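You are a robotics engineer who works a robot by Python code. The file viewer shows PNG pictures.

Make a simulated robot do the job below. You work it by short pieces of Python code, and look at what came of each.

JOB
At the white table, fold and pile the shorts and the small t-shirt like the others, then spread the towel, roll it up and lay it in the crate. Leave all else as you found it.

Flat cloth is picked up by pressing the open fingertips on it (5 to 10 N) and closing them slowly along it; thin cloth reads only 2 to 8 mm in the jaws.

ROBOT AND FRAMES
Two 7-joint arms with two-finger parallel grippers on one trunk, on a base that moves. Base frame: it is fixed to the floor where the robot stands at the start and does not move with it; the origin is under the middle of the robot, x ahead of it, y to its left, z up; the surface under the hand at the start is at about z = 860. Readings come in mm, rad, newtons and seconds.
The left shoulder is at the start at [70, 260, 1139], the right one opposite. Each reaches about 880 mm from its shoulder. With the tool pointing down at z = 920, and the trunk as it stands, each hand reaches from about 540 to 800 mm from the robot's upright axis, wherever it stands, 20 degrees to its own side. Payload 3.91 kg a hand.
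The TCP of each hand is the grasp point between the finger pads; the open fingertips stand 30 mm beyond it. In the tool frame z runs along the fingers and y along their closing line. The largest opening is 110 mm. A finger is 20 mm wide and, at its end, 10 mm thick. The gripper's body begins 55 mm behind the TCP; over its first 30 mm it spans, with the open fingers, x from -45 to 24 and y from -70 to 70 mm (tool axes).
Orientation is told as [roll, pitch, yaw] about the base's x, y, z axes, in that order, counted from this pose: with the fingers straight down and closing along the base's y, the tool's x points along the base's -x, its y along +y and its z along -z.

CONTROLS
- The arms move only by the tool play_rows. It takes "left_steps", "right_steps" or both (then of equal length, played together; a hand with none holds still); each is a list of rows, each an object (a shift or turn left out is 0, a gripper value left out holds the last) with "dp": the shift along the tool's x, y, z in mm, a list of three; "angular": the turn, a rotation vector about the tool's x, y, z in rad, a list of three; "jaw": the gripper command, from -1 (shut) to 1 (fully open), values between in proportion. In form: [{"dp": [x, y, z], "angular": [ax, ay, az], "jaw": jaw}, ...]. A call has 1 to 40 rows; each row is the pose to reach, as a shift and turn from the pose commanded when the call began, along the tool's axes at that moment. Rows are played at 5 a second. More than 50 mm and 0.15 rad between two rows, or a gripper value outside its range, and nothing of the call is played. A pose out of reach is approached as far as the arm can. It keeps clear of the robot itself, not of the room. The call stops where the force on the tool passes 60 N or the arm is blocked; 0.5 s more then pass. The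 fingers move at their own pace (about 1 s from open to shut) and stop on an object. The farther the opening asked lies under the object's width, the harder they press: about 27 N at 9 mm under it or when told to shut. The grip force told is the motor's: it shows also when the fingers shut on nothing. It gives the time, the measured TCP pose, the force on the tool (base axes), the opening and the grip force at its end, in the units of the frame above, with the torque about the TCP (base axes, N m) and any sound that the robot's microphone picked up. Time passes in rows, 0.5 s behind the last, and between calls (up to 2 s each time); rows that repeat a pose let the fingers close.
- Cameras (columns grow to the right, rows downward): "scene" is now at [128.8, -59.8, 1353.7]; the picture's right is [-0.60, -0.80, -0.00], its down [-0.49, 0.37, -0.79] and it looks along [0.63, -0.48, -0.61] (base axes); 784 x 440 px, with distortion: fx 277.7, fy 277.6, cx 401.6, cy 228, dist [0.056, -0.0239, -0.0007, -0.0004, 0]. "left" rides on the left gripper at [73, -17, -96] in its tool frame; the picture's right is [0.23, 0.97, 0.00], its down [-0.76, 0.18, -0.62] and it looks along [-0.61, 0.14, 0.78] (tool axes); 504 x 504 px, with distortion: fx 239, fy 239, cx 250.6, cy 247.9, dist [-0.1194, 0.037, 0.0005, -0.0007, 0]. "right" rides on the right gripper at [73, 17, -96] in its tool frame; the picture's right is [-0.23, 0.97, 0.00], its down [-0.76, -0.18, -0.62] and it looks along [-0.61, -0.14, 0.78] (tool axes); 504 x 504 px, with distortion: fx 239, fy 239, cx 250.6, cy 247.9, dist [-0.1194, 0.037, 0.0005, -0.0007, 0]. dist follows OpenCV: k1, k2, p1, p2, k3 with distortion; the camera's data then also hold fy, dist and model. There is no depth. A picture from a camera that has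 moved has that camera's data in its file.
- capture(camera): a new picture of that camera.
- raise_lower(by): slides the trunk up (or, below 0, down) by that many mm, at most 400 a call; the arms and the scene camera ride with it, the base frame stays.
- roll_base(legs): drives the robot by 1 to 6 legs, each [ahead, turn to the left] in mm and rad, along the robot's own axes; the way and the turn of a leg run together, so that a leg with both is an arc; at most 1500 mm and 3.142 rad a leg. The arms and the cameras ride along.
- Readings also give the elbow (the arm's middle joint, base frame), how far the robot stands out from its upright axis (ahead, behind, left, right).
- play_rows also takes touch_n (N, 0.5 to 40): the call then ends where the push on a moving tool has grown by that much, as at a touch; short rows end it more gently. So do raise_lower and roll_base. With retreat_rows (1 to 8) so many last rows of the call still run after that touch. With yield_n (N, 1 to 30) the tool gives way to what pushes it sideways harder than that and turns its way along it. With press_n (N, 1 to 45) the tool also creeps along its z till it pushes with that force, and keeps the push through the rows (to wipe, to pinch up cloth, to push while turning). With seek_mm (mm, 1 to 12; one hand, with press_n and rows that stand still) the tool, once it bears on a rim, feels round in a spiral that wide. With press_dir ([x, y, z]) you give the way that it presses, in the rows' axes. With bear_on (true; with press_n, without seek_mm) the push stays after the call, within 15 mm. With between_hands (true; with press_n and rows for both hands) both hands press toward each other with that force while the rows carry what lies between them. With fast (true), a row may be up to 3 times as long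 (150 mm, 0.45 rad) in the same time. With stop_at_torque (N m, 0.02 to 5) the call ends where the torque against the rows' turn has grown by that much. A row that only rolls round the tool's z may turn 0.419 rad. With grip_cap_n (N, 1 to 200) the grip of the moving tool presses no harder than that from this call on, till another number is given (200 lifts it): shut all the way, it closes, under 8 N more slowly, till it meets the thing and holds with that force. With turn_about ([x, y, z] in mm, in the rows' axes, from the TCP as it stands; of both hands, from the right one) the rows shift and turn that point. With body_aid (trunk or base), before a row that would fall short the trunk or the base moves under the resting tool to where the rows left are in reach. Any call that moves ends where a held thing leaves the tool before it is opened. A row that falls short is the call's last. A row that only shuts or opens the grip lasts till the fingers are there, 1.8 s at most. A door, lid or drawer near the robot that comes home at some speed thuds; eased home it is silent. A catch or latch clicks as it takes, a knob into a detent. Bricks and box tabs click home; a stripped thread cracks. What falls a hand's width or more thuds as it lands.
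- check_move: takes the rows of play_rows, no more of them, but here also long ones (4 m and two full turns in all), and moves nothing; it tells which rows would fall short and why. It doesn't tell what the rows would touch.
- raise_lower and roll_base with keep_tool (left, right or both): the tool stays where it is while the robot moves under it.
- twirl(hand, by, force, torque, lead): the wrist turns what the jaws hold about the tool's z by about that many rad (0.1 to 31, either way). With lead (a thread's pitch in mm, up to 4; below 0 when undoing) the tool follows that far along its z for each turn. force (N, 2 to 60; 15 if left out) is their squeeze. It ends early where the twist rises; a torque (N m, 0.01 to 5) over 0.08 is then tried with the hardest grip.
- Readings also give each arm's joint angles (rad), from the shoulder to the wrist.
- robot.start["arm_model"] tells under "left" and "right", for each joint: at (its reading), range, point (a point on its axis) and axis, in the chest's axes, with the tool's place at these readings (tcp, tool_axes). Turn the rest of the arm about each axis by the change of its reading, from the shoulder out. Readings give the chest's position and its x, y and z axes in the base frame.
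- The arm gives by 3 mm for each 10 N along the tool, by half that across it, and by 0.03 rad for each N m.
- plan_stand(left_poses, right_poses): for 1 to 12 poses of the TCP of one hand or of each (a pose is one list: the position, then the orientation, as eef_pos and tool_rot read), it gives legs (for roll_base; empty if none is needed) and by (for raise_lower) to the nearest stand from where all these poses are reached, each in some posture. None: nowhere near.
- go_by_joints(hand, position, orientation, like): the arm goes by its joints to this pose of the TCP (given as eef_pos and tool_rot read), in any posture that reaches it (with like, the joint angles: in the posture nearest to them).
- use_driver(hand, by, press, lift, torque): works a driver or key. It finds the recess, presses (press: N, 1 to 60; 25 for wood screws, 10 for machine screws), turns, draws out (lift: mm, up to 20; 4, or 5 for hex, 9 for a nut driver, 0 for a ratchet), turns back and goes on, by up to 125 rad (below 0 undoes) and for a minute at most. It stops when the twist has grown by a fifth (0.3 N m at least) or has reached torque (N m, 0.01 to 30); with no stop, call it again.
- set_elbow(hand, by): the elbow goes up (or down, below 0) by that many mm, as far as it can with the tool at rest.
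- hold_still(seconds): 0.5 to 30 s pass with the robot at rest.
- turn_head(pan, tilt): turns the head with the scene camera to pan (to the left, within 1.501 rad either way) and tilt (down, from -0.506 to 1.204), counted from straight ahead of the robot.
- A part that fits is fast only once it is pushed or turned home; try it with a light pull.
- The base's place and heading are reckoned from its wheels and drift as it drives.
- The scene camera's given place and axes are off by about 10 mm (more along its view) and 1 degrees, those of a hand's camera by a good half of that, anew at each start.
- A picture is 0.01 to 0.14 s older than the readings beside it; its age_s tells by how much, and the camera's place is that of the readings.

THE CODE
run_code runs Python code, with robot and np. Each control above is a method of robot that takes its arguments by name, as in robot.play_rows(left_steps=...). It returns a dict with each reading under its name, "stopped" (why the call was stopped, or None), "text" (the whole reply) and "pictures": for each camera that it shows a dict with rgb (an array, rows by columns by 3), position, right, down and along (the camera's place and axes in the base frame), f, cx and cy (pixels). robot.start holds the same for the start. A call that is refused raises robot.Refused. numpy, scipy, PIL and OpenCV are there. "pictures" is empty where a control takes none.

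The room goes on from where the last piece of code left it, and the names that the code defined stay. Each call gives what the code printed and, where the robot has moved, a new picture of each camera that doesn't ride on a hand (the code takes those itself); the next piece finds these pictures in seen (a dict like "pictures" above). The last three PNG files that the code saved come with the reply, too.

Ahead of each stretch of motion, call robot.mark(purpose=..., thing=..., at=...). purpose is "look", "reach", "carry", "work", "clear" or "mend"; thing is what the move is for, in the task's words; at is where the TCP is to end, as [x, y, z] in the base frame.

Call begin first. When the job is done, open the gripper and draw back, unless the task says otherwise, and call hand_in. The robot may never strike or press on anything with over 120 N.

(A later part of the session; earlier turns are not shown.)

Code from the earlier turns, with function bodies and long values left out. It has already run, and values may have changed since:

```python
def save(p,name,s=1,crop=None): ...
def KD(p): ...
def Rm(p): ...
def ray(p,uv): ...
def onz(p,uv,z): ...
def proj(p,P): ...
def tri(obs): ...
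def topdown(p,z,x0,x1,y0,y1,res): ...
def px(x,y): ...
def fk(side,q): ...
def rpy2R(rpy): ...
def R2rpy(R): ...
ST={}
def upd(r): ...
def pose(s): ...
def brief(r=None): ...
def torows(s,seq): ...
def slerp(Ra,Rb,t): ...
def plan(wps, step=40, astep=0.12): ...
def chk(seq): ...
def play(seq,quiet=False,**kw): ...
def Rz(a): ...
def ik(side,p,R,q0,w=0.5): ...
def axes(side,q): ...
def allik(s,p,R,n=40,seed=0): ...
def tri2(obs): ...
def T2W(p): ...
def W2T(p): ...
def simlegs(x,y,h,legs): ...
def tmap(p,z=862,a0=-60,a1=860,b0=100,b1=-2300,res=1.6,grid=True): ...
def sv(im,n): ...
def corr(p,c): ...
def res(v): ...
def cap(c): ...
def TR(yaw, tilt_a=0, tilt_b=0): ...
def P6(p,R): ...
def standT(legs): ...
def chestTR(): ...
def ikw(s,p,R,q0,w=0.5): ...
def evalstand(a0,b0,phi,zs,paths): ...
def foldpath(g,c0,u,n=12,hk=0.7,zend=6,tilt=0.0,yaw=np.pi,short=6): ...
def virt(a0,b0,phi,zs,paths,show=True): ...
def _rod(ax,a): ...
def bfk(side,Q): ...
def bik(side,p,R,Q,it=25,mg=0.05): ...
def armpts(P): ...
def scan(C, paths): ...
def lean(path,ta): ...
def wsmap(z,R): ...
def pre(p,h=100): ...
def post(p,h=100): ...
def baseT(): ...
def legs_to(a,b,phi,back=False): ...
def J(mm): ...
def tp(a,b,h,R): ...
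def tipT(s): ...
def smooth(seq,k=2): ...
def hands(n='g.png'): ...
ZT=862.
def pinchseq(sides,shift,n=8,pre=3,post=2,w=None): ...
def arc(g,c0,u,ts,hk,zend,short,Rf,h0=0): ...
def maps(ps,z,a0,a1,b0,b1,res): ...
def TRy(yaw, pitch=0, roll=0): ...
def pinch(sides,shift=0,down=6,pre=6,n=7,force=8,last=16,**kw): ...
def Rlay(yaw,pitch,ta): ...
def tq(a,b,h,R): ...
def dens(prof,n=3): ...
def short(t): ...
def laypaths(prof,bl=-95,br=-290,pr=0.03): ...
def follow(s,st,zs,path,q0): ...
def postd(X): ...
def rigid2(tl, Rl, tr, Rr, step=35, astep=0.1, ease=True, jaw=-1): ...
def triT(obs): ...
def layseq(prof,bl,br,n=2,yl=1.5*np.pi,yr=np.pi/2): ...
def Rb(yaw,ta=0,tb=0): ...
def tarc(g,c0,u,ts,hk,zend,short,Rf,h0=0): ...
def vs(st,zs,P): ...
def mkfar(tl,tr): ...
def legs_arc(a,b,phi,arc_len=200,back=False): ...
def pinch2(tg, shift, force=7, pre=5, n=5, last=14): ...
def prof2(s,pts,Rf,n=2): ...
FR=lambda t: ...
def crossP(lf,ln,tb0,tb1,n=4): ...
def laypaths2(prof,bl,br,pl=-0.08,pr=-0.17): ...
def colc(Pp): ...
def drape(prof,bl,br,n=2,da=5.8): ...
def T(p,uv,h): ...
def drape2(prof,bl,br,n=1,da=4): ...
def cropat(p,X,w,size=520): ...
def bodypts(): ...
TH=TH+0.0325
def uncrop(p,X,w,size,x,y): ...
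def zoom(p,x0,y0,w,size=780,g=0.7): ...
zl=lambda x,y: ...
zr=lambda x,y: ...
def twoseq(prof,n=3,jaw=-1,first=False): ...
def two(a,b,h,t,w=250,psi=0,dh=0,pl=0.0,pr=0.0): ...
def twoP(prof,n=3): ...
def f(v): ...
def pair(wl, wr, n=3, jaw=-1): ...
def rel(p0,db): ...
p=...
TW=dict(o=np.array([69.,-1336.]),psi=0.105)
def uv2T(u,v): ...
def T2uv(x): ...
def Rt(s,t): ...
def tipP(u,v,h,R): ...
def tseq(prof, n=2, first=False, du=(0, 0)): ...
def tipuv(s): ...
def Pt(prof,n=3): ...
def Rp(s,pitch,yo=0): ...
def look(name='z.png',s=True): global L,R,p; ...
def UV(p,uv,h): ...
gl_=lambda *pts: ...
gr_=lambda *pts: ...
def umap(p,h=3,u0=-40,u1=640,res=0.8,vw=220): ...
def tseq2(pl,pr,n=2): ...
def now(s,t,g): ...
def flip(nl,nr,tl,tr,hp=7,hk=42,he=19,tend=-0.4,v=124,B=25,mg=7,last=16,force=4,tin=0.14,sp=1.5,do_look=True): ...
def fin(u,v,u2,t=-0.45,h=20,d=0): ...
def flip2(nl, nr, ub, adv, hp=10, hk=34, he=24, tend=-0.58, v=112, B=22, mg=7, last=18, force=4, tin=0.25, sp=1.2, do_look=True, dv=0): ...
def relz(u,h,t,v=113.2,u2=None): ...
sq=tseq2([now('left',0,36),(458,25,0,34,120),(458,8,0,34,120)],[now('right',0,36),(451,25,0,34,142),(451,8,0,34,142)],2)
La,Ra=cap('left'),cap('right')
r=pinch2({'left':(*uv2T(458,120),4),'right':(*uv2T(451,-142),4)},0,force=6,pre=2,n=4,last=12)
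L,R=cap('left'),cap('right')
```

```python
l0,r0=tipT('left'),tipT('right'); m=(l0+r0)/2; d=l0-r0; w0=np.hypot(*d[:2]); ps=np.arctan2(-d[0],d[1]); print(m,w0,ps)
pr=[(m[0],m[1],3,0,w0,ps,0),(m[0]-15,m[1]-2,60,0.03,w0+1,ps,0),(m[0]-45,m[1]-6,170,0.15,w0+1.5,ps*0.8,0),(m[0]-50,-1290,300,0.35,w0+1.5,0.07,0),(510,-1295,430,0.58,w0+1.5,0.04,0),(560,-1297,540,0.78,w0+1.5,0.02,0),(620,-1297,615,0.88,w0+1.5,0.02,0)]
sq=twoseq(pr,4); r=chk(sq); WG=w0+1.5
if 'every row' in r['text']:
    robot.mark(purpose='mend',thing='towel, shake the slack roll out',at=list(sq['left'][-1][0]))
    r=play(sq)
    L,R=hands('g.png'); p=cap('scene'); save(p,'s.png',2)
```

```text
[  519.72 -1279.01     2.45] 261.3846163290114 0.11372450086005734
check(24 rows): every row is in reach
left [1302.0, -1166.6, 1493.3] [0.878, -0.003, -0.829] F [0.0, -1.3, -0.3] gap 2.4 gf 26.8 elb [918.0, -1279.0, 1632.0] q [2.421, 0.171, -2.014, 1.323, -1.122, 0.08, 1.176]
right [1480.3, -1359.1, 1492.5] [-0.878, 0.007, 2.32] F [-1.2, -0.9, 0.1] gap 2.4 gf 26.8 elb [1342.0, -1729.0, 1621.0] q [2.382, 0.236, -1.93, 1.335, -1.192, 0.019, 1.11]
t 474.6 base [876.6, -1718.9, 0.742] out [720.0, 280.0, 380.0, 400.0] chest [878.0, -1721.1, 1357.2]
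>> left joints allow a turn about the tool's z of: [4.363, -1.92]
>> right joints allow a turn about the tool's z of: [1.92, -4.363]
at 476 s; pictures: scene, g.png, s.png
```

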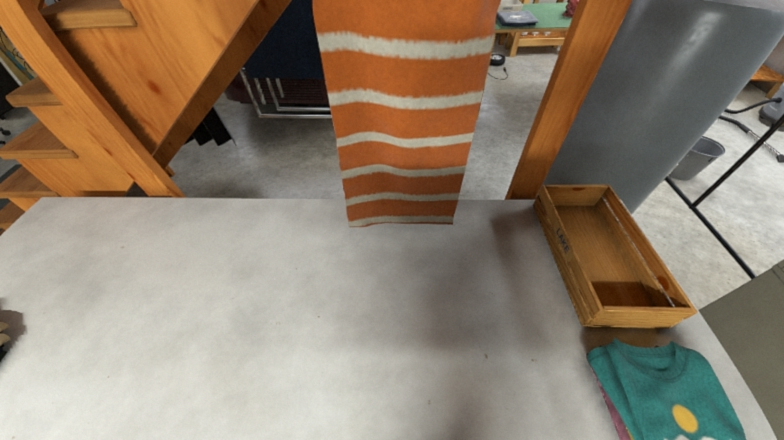

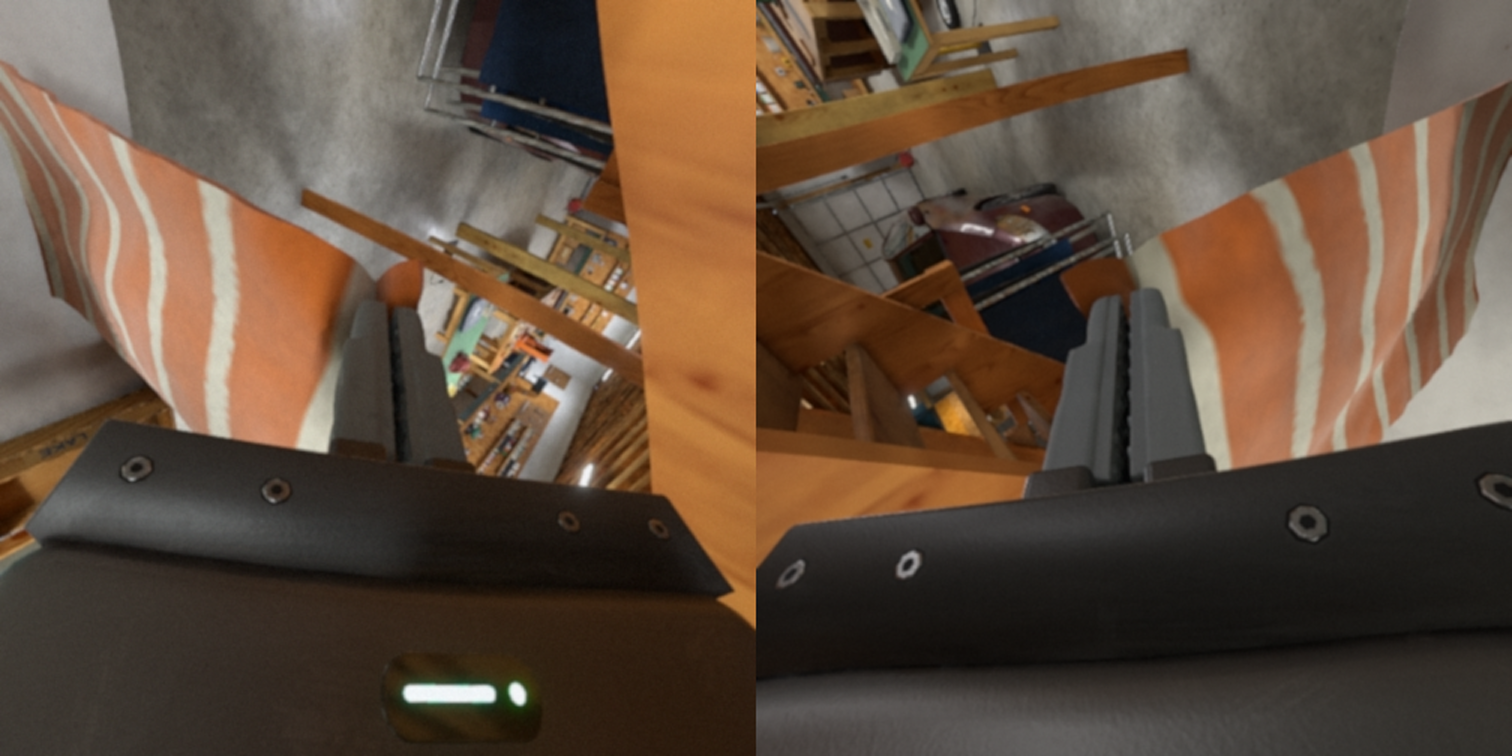

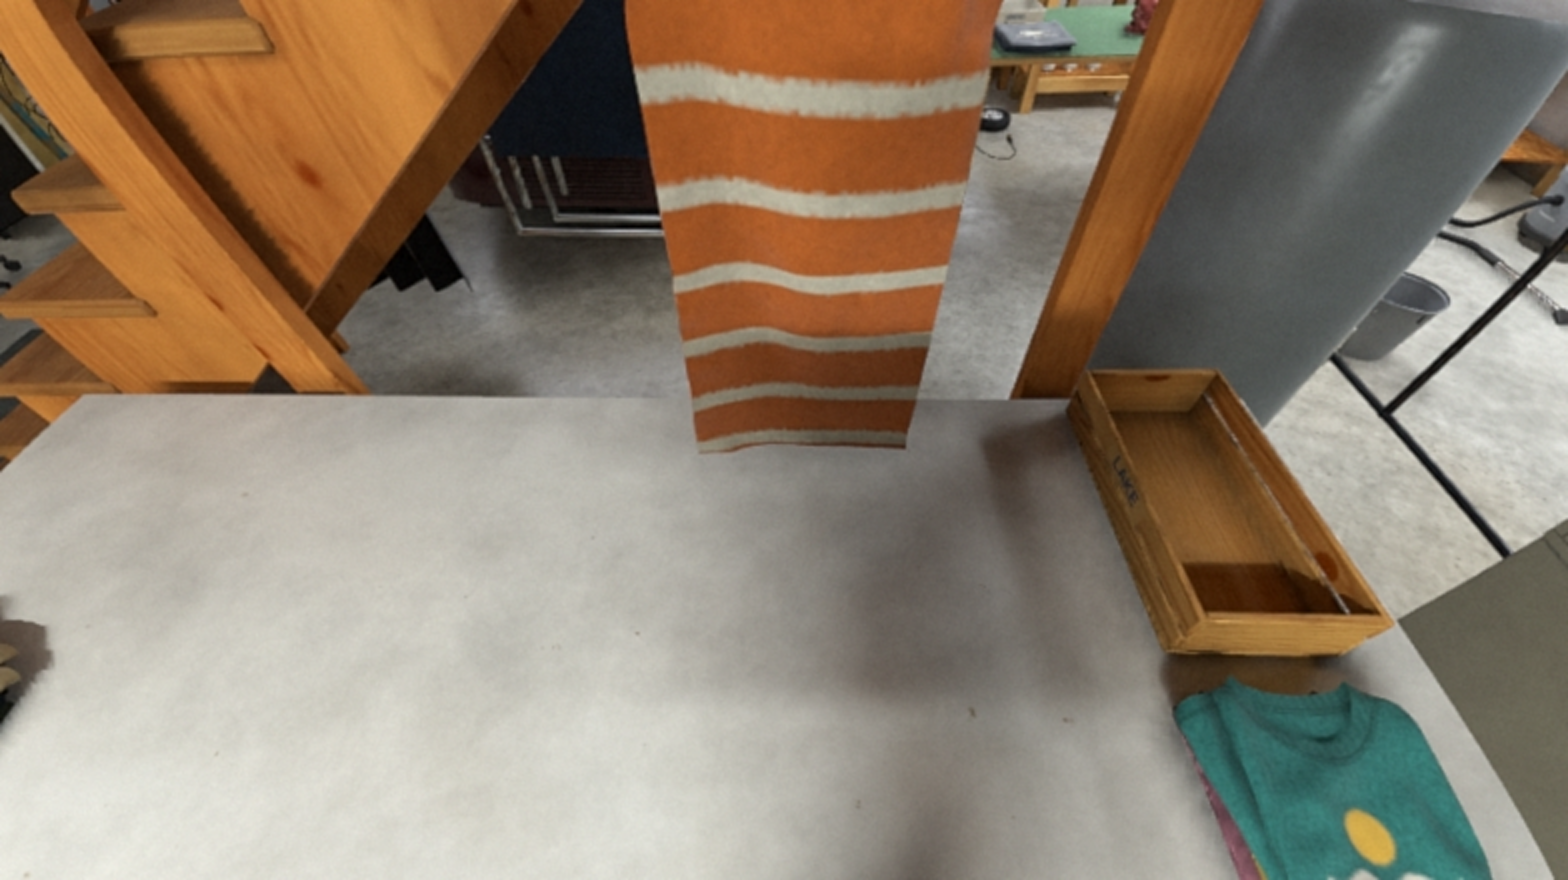

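```python
W=WG-0.7
pr=[(620,-1297,615,0.88,WG,0.02,0),(685,-1296,603,0.9,W,0.02,0),(738,-1295,583,0.92,W,0.02,0),(722,-1295,555,0.9,W,0.02,0),(665,-1296,510,0.85,W,0.02,0),(600,-1297,452,0.75,W,0.02,0),(540,-1298,393,0.62,W,0.02,0),(480,-1299,335,0.48,W,0.02,0),(420,-1300,275,0.35,W,0.02,0)]
sq=twoseq(pr,3); r=chk(sq)
if 'every row' in r['text']:
    robot.mark(purpose='mend',thing='towel, spread it again',at=list(sq['left'][-1][0]))
    r=play(sq)
    if not r['stopped'] and min(ST['left_finger_gap'],ST['right_finger_gap'])>1.5:
        r=upd(robot.roll_base(legs=[[-110.,0.]])); print(r['stopped'],baseT(),tipT('left'),tipT('right'),ST['left_finger_gap'],ST['right_finger_gap'])
    L,R=hands('g.png')
```

```text
check(24 rows): every row is in reach
left [1164.1, -1295.9, 1164.7] [0.349, 0.002, -0.818] F [0.1, -0.5, 0.1] gap 2.4 gf 26.7 elb [955.0, -1203.0, 1515.0] q [2.039, 0.257, -1.997, 2.107, -1.175, -0.096, 1.812]
right [1340.8, -1487.7, 1165.3] [-0.353, -0.003, 2.314] F [-0.4, -0.5, -0.1] gap 2.4 gf 27.1 elb [1419.0, -1709.0, 1506.0] q [2.018, 0.339, -1.969, 2.143, -1.21, -0.12, 1.77]
t 483.3 base [876.6, -1718.9, 0.742] out [530.0, 280.0, 400.0, 430.0] chest [878.1, -1721.2, 1358.3]
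>> left joints allow a turn about the tool's z of: [4.887, -1.222]
>> right joints allow a turn about the tool's z of: [1.222, -4.712]
None [ -194.52 -1299.43     0.02] [  311.46 -1171.08   273.27] [  316.41 -1431.83   273.85] 2.4 2.4
at 486 s; pictures: scene, g.png
```

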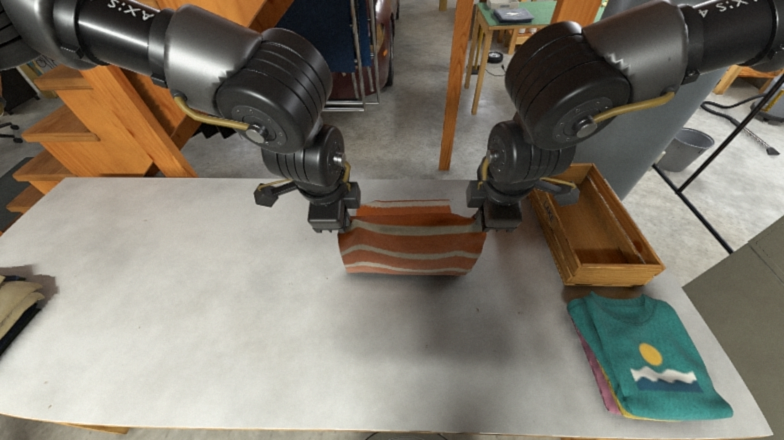

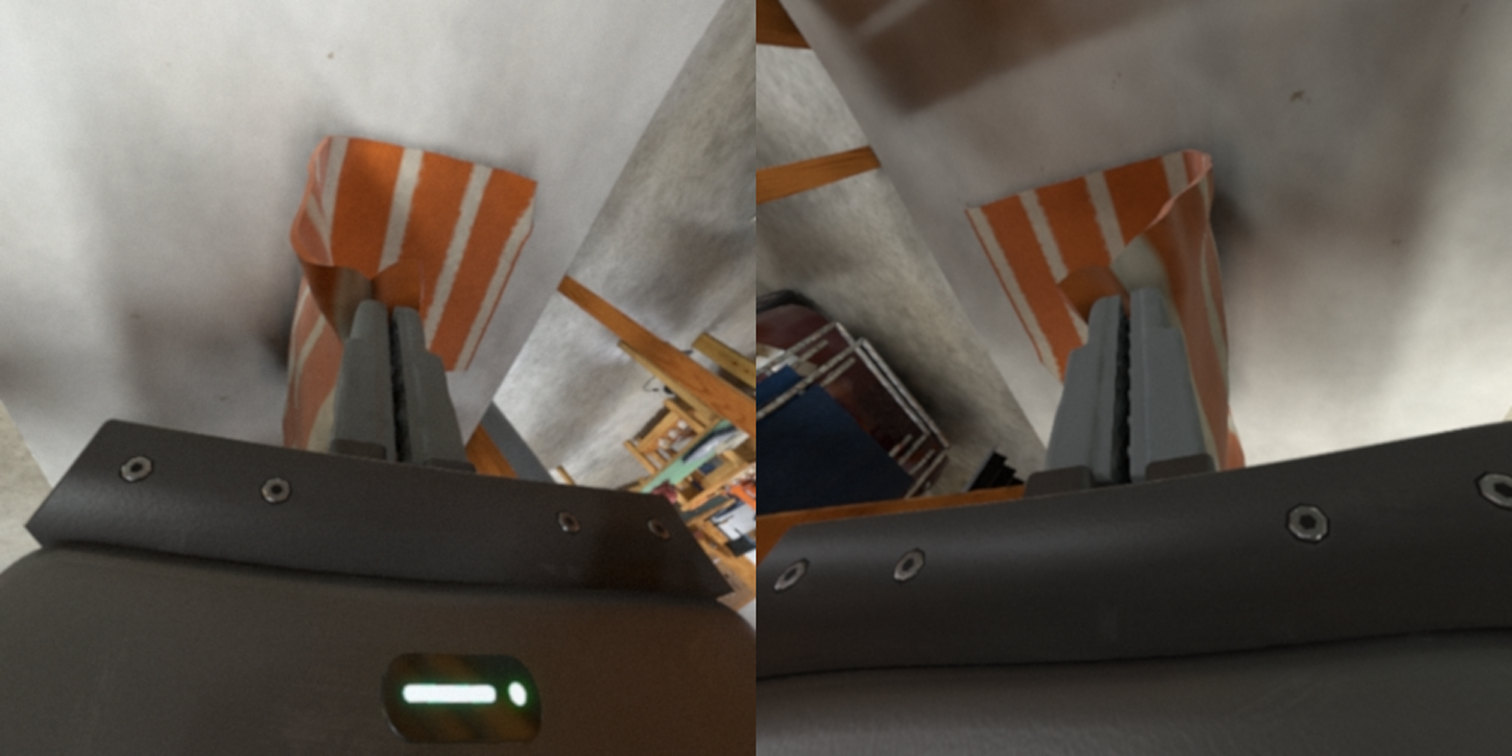

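```python
p=cap('scene'); print(T(p,[(375,201.5),(448,200.5)],3).tolist())
TW['o']=np.array([100.,-1305.5]); TW['psi']=0.02
print(tipuv('left'),tipuv('right'))
V=W/2
sq=tseq([(214,273,0.35,0,V),(160,200,0.22,0,V),(110,135,0.05,0,V),(75,80,-0.25,0,V),(62,48,-0.55,0,V)],3); r=chk(sq)
if 'every row' in r['text']:
    robot.mark(purpose='work',thing='towel, roll it up',at=list(sq['left'][-1][0]))
    r=play(sq); TW['u']=70; look()
```

```text
[[643.0, -1170.0], [653.0, -1424.0]]
[214.1 130.2 273.3] [ 213.8 -130.6  273.8]
check(12 rows): every row is in reach
left [991.9, -1453.9, 936.9] [-0.546, -0.002, -0.824] F [-0.1, -0.1, 0.0] gap 2.4 gf 27.2 elb [917.0, -1271.0, 1309.0] q [1.48, 0.185, -2.152, 1.639, -1.051, 0.414, 1.429]
right [1169.6, -1646.3, 936.5] [0.546, 0.0, 2.32] F [0.1, 0.5, -1.1] gap 2.4 gf 26.8 elb [1343.0, -1737.0, 1305.0] q [1.466, 0.248, -2.129, 1.662, -1.094, 0.387, 1.384]
t 489.6 base [798.6, -1795.9, 0.749] out [540.0, 280.0, 380.0, 400.0] chest [798.7, -1794.8, 1359.6]
>> left joints allow a turn about the tool's z of: [4.538, -1.571]
>> right joints allow a turn about the tool's z of: [1.745, -4.538]
at 490 s; pictures: scene, z.png
```

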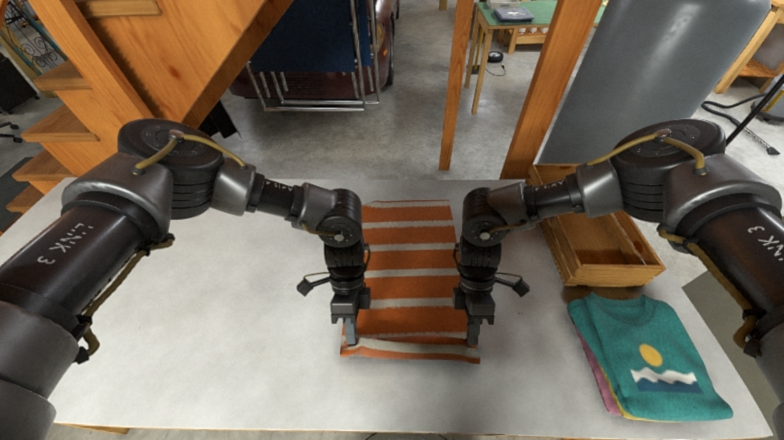

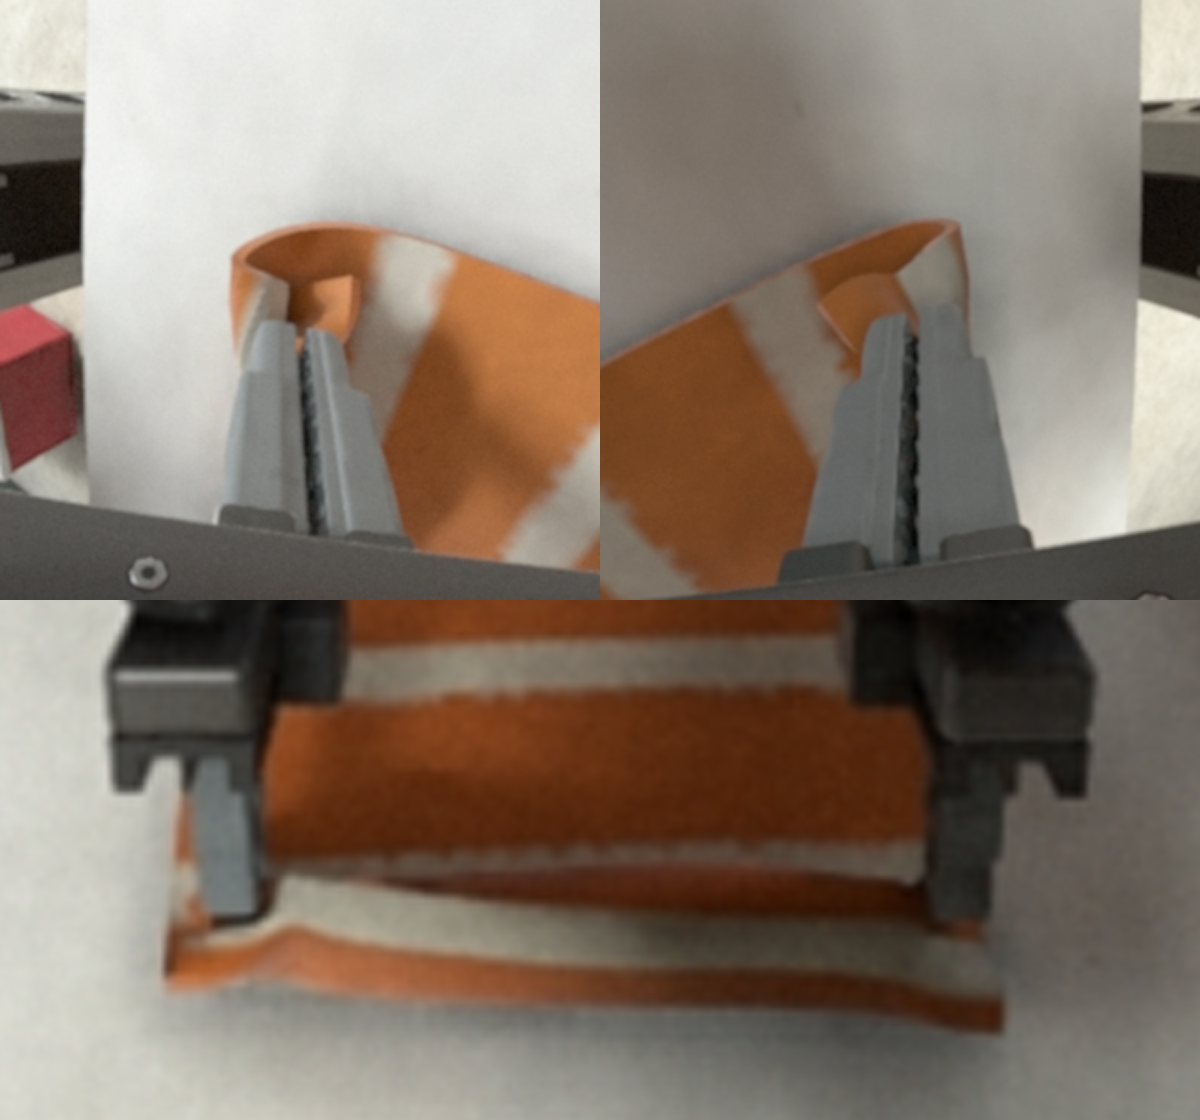

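```python
print('L stripe',UV(L,gl_((384,238),(452,257)),3),'R stripe',UV(R,gr_((808,265),(735,295)),3))
print(tipuv('left'),tipuv('right'))
sv((255*(umap(p,3,0,600,0.7,200)/255.)**0.8).astype('uint8'),'m.png')
sv(np.hstack([zoom(L,200,130,130,700,0.6),zoom(R,180,130,130,700,0.6)]),'z.png')
```

```text
L stripe [[69.0, 161.0], [94.0, 164.0]] R stripe [[70.0, -149.0], [96.0, -150.0]]
[ 60.4 130.8  49.2] [  60.  -131.1   48.9]
at 490 s; pictures: m.png, z.png
```

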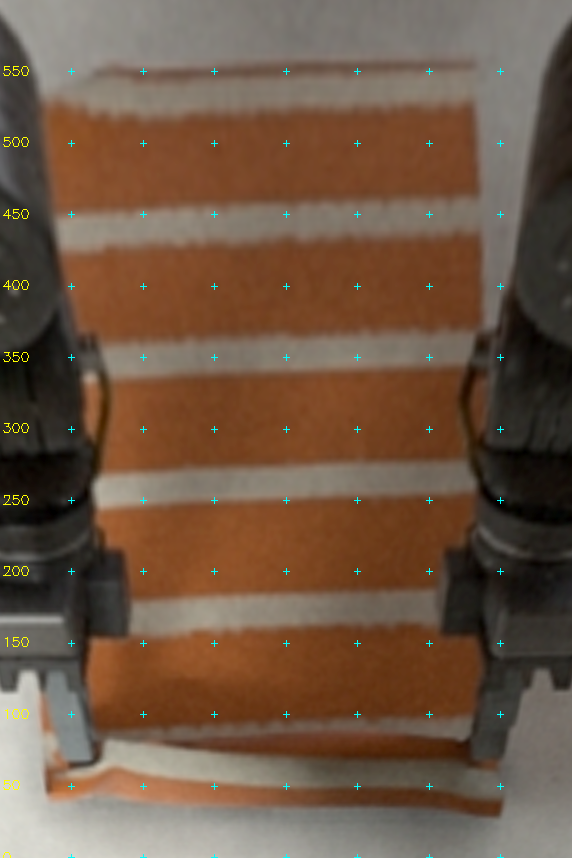

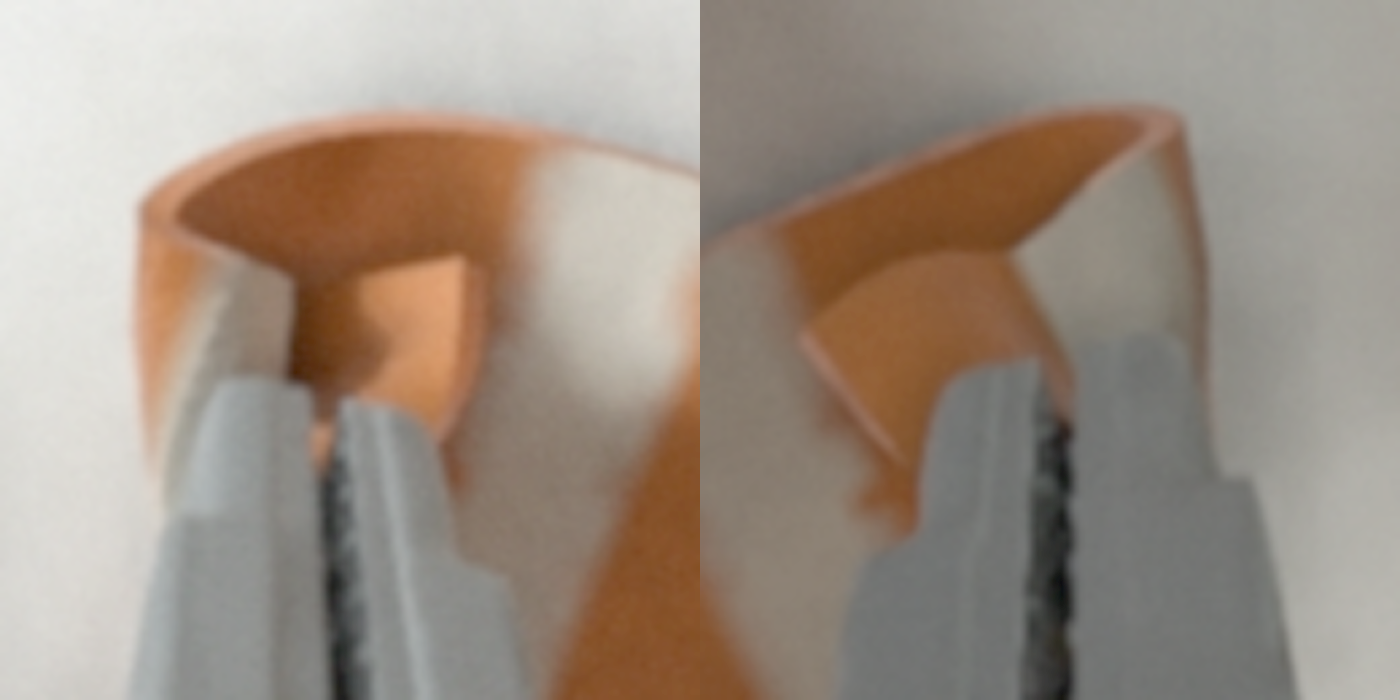

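```python
TW['o']=uv2T(0,1); TW['psi']=0.055
print(tipuv('left'),tipuv('right'))
l0,r0=tipuv('left'),tipuv('right')
pl=[(l0[0],49,-0.55,0,l0[1]),(40,42,-0.5,0,V-1),(22,30,-0.4,0,V),(17,17,-0.3,0,V)]
pr=[(r0[0],49,-0.55,0,-r0[1]),(38,42,-0.5,0,V+1),(22,30,-0.4,0,V),(17,17,-0.3,0,V)]
sq=tseq2(pl,pr,3); r=chk(sq)
if 'every row' in r['text']:
    robot.mark(purpose='work',thing='towel, roll it up',at=list(sq['left'][-1][0]))
    r=play(sq); TW['u']=30; look()
```

```text
[ 64.9 127.6  49.2] [  55.3 -134.1   48.9]
check(9 rows): every row is in reach
left [950.4, -1489.7, 908.0] [-0.302, 0.0, -0.789] F [0.0, 0.1, 0.6] gap 2.4 gf 27.1 elb [903.0, -1263.9, 1286.0] q [1.422, 0.222, -2.169, 1.958, -0.983, -0.063, 1.703]
right [1135.1, -1675.3, 907.7] [0.304, 0.002, 2.347] F [-0.2, 0.0, -0.3] gap 2.4 gf 27.4 elb [1345.0, -1746.0, 1285.0] q [1.417, 0.269, -2.155, 1.946, -1.023, -0.052, 1.59]
t 492.0 base [798.6, -1795.9, 0.749] out [510.0, 280.0, 390.0, 410.0] chest [798.4, -1795.0, 1358.6]
>> left joints allow a turn about the tool's z of: [4.712, -1.396]
>> right joints allow a turn about the tool's z of: [1.396, -4.712]
at 492 s; pictures: scene, z.png
```

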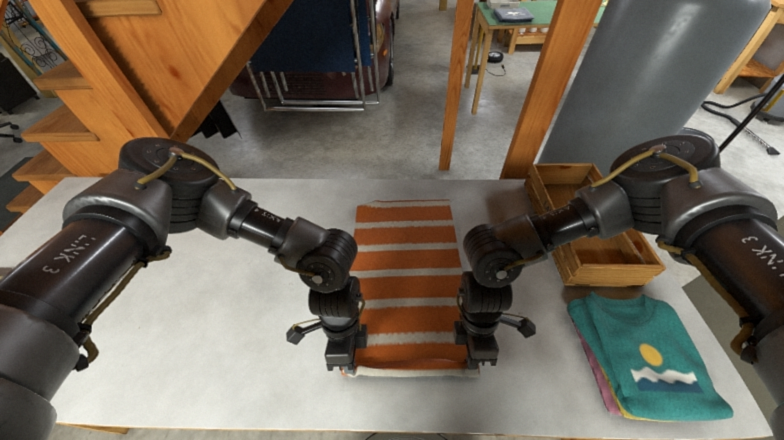

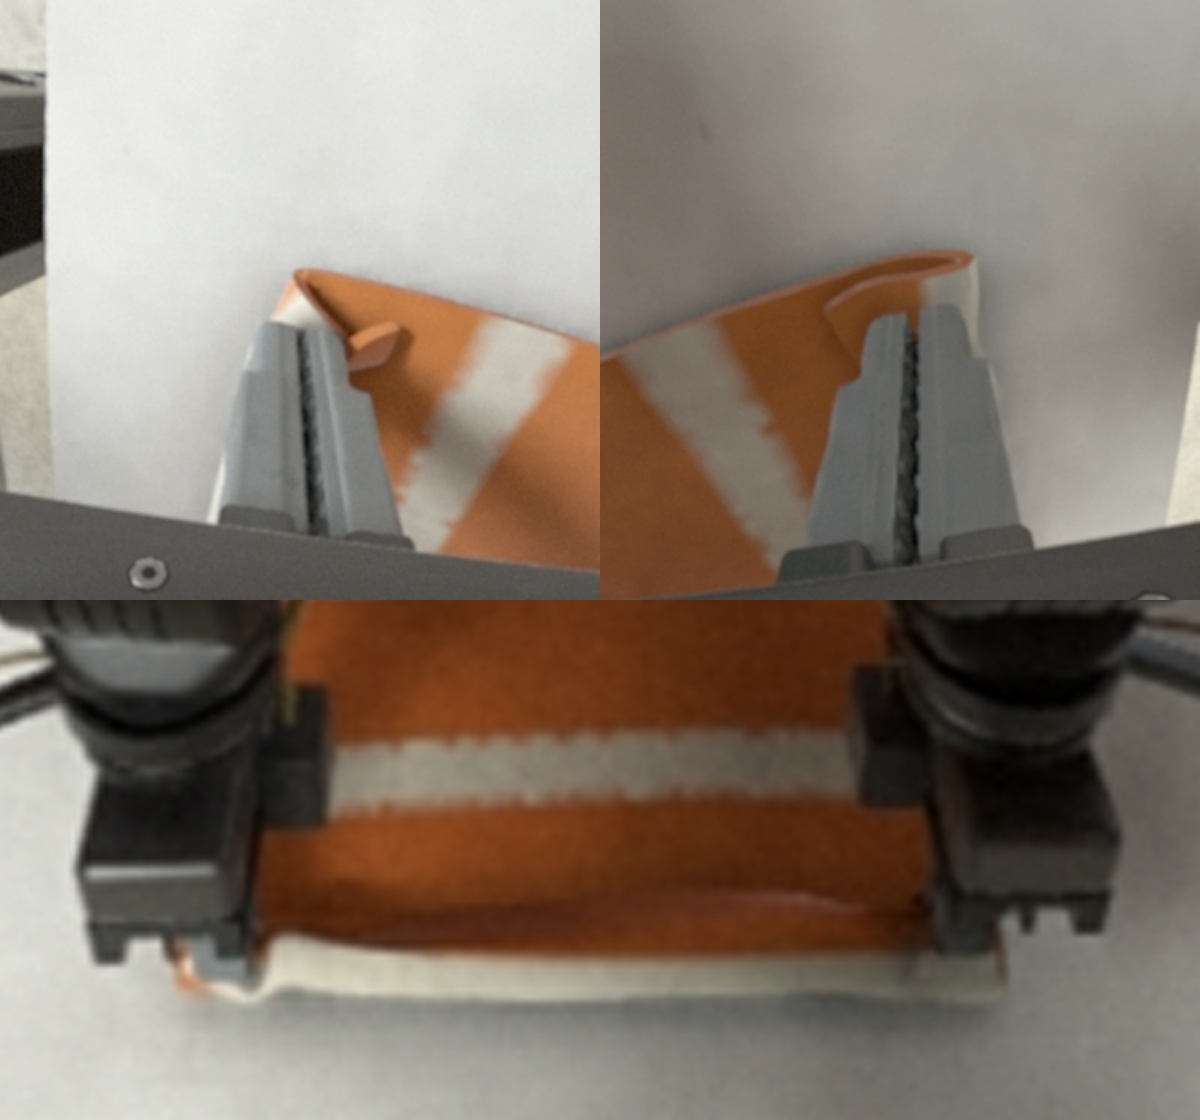

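```python
sv(np.hstack([zoom(L,210,140,130,700,0.6),zoom(R,180,130,130,700,0.6)]),'z.png')
sv((255*(umap(p,12,-40,140,0.3,190)/255.)**0.7).astype('uint8'),'m.png')
print('L near',UV(L,gl_((296,270),(272,318),(210,520)),8),'hem',UV(L,gl_((405,325),(385,365)),8),'R near',UV(R,gr_((974,255),(983,350),(1022,520)),8),'hem',UV(R,gr_((826,305),(852,360)),8))
```

```text
L near [[15.0, 152.0], [11.0, 134.0], [6.0, 26.0]] hem [[52.0, 147.0], [51.0, 132.0]] R near [[-9.0, -145.0], [-6.0, -113.0], [-9.0, -21.0]] hem [[37.0, -146.0], [35.0, -127.0]]
at 492 s; pictures: z.png, m.png
```

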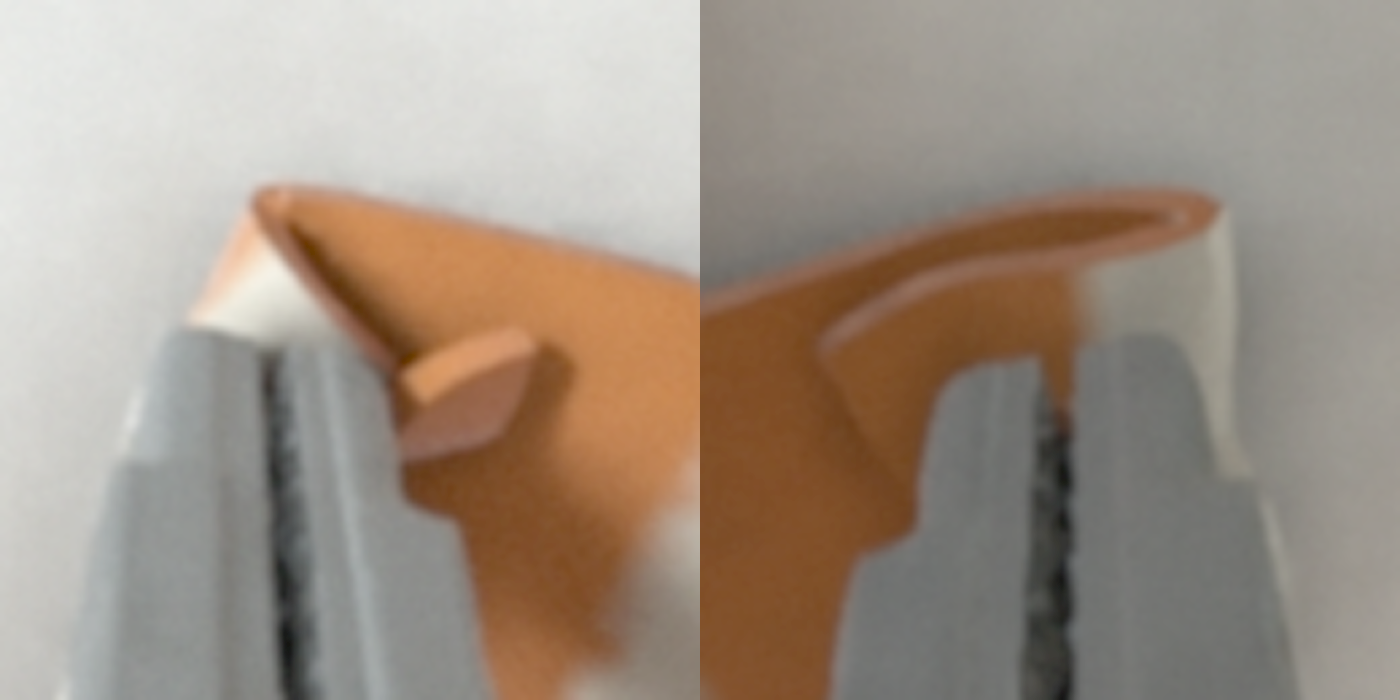

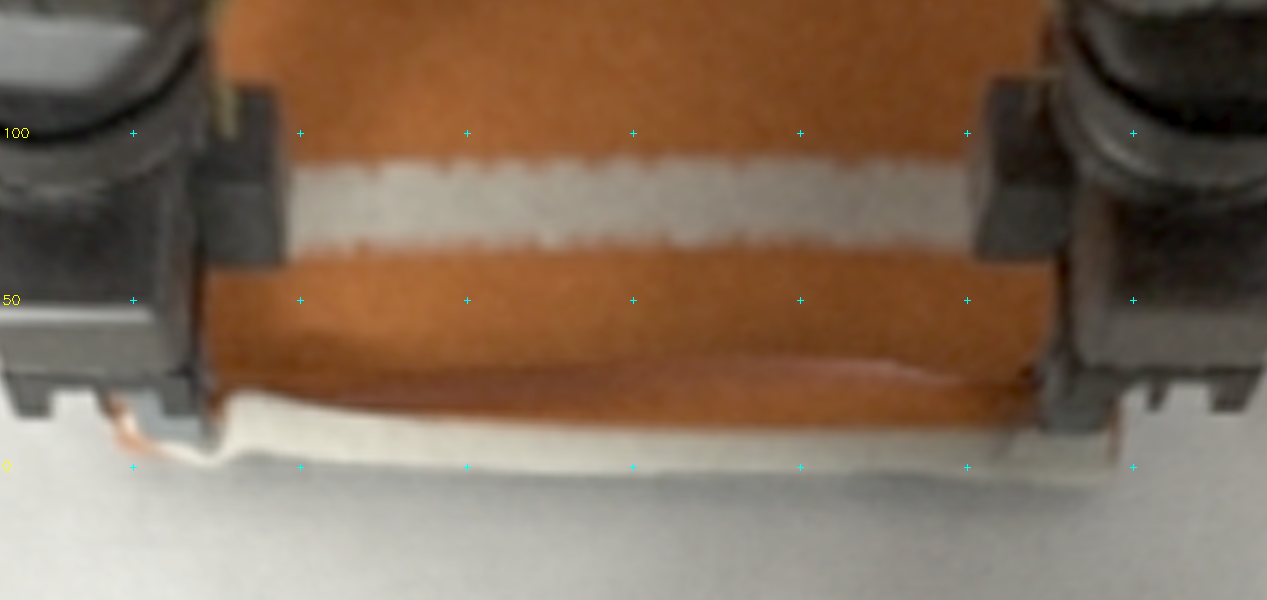

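```python
def rl(u,v): return [(u,17,-0.3,0,v),(u+4,17,-0.25,0,v),(u+6,17,-0.2,12,v),(u+8,20,-0.12,20,v),(u+6,34,0,34,v),(u+2,48,0.08,54,v-4)]
sq=tseq2(rl(17,V),rl(17,V),2); r=chk(sq)
if 'every row' in r['text']:
    robot.mark(purpose='work',thing='towel, roll it up',at=list(sq['left'][-1][0]))
    r=play(sq); TW['u']=30; look()
```

```text
check(10 rows): every row is in reach
left [945.9, -1498.4, 939.7] [0.084, -0.002, -0.789] F [-0.3, -0.2, 0.0] gap 53.7 gf 0.1 elb [950.0, -1302.0, 1309.0] q [1.492, 0.063, -2.227, 2.271, -1.134, -0.541, 2.176]
right [1125.2, -1679.6, 939.4] [-0.084, 0.0, 2.356] F [-0.1, -0.5, -0.1] gap 53.5 gf 0.1 elb [1326.0, -1711.0, 1303.0] q [1.473, 0.162, -2.199, 2.279, -1.154, -0.557, 2.016]
t 495.3 base [798.6, -1795.9, 0.749] out [520.0, 280.0, 340.0, 380.0] chest [798.4, -1794.7, 1357.7]
>> left joints allow a turn about the tool's z of: [5.061, -0.698]
>> right joints allow a turn about the tool's z of: [0.873, -4.887]
at 495 s; pictures: scene, z.png
```

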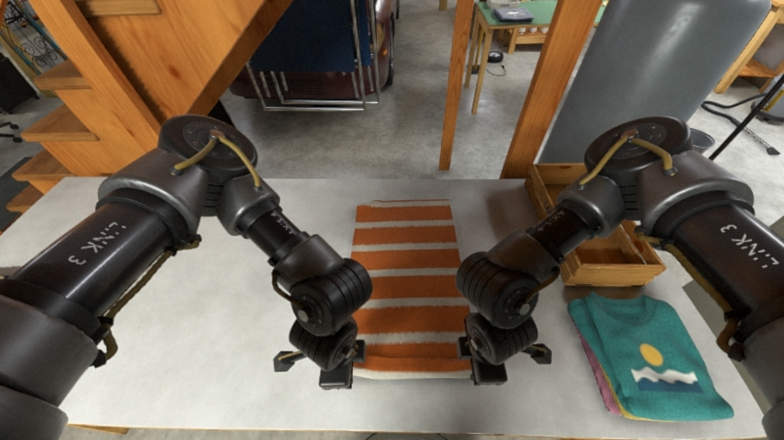

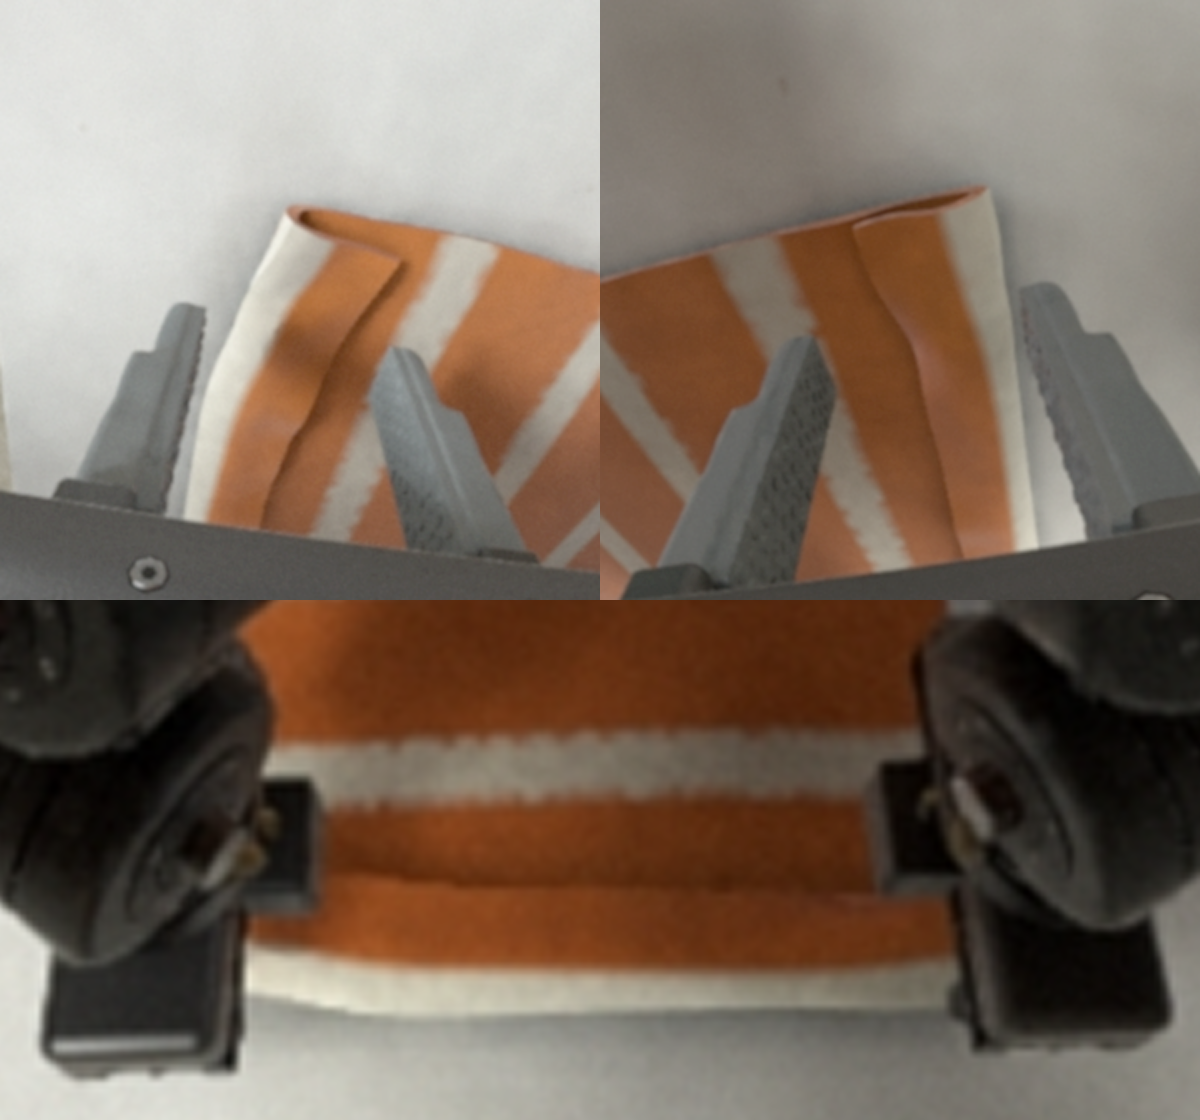

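```python
print('L near',UV(L,gl_((287,212),(250,285),(212,370),(186,500)),8),'hem',UV(L,gl_((404,261),(345,335),(298,430),(260,525)),6))
print('R near',UV(R,gr_((990,190),(1003,280),(1017,400),(1038,540)),8),'hem',UV(R,gr_((853,227),(905,325),(932,420),(962,555)),6))
print('stripe',UV(L,gl_((443,238),(395,345)),3),UV(R,gr_((778,238),(815,325)),3))
sv((255*(umap(p,8,-40,140,0.3,190)/255.)**0.7).astype('uint8'),'m.png')
```

```text
L near [[19.0, 158.0], [11.0, 129.0], [3.0, 88.0], [1.0, 4.0]] hem [[67.0, 149.0], [55.0, 114.0], [48.0, 60.0], [45.0, -14.0]]
R near [[-9.0, -153.0], [-9.0, -122.0], [-7.0, -69.0], [-9.0, 29.0]] hem [[38.0, -150.0], [30.0, -110.0], [30.0, -62.0], [36.0, 41.0]]
stripe [[80.0, 161.0], [79.0, 112.0]] [[67.0, -152.0], [66.0, -116.0]]
at 495 s; pictures: m.png
```

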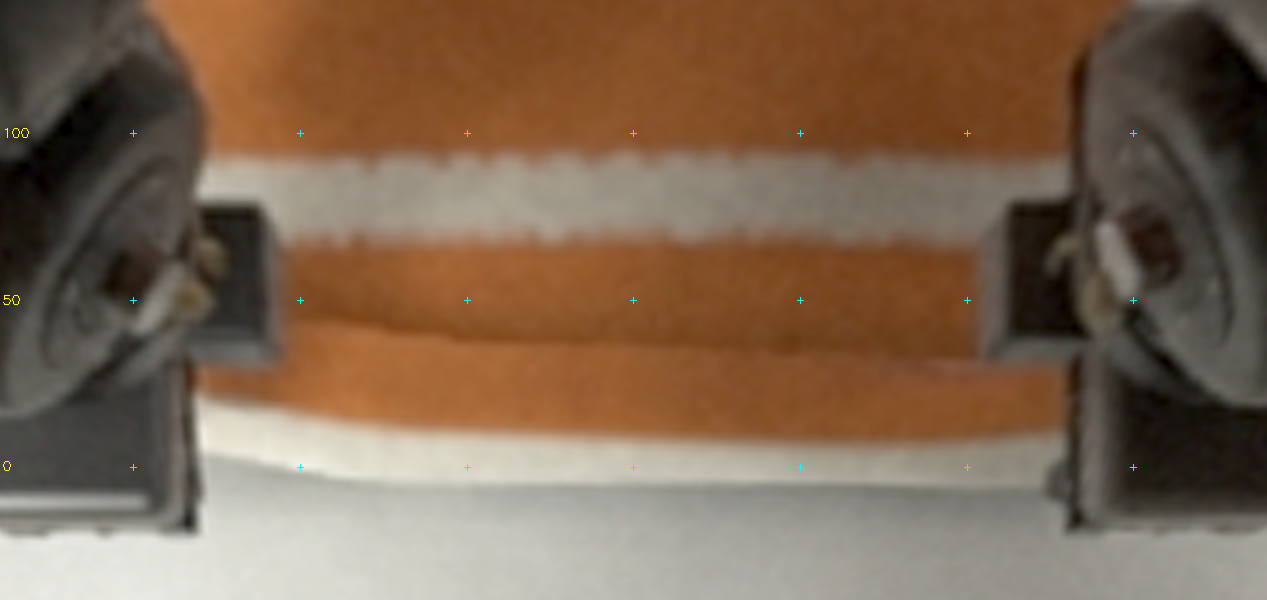

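```python
def piv(f,hf,t,g,v):
    # tips' middle for a far fingertip whose lowest corner is at height hf, inner face at f
    return (f-g/2*np.cos(t),hf+max(0,-10*np.sin(t))-g/2*np.sin(t),t,g,v)
def tilt_now(s): return float(np.arcsin((Rz(-TH-TW['psi'])@pose(s)[1][:,2])[0]))
def strad(fl,fr,g0,hf=3,hov=30,t0=0.05,t1=-0.22,gl=14,v=124,force=3,n=5,shut=True):
    def app(s,f):
        u0,h0,_,_,v0=now(s,0,0); e=piv(f,hf+3,t0,g0,v)
        return [(u0,h0,tilt_now(s),ST[s+'_finger_gap'],v0),(e[0]+0.15*(u0-e[0]),max(hov,min(h0,hov+10)),t0,g0,v),(e[0],(hov+e[1])/2,t0,g0,v),e]
    sq=tseq2(app('left',fl),app('right',fr),2)
    def clo(f):
        w=[piv(f,hf+3,t0,g0,v),piv(f,hf,t0,g0,v)]
        for k in range(1,n+1):
            x=k/n; w.append(piv(f,hf,t0+(t1-t0)*np.clip((x-0.2)/0.8,0,1),g0+(gl-g0)*x,v))
        if shut:
            e=list(piv(f,hf,t1,gl*0.6,v)); e[3]=0; w+=[tuple(e)]
        return w
    s2=tseq2(clo(fl),clo(fr),1)
    if 'every row' not in chk({s:sq[s]+s2[s] for s in sq})['text']: return
    robot.mark(purpose='reach',thing='towel roll',at=list(sq['left'][-1][0]))
    play(sq,quiet=True); La,Ra=cap('left'),cap('right')
    r=play(s2,press_n=force) if force else play(s2)
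    Lb,Rb=cap('left'),cap('right'); print(tipuv('left'),tipuv('right'))
    sv(np.vstack([np.hstack([zoom(La,140,85,240,550),zoom(Ra,120,85,240,550)]),np.hstack([zoom(Lb,140,85,240,550),zoom(Rb,120,85,240,550)])]),'y.png')
strad(45,36,49)
```

```text
check(13 rows): every row is in reach
left [969.7, -1480.5, 897.2] [-0.223, 0.003, -0.785] F [-2.0, -2.5, 8.6] gap 7.5 gf 8.9 elb [906.0, -1269.0, 1276.0] q [1.395, 0.209, -2.145, 1.904, -1.014, -0.131, 1.681]
right [1138.3, -1662.8, 895.4] [0.225, 0.002, 2.353] F [-1.1, -1.3, 5.3] gap 6.8 gf 8.3 elb [1340.0, -1741.0, 1276.0] q [1.395, 0.248, -2.154, 1.918, -1.023, -0.14, 1.583]
t 498.9 base [798.6, -1796.0, 0.749] out [510.0, 280.0, 380.0, 400.0] chest [797.1, -1796.2, 1358.7]
>> left joints allow a turn about the tool's z of: [4.712, -1.396]
>> right joints allow a turn about the tool's z of: [1.396, -4.712]
[ 39.3 123.9   5.9] [  30.4 -124.4    4.1]
at 499 s; pictures: scene, y.png
```

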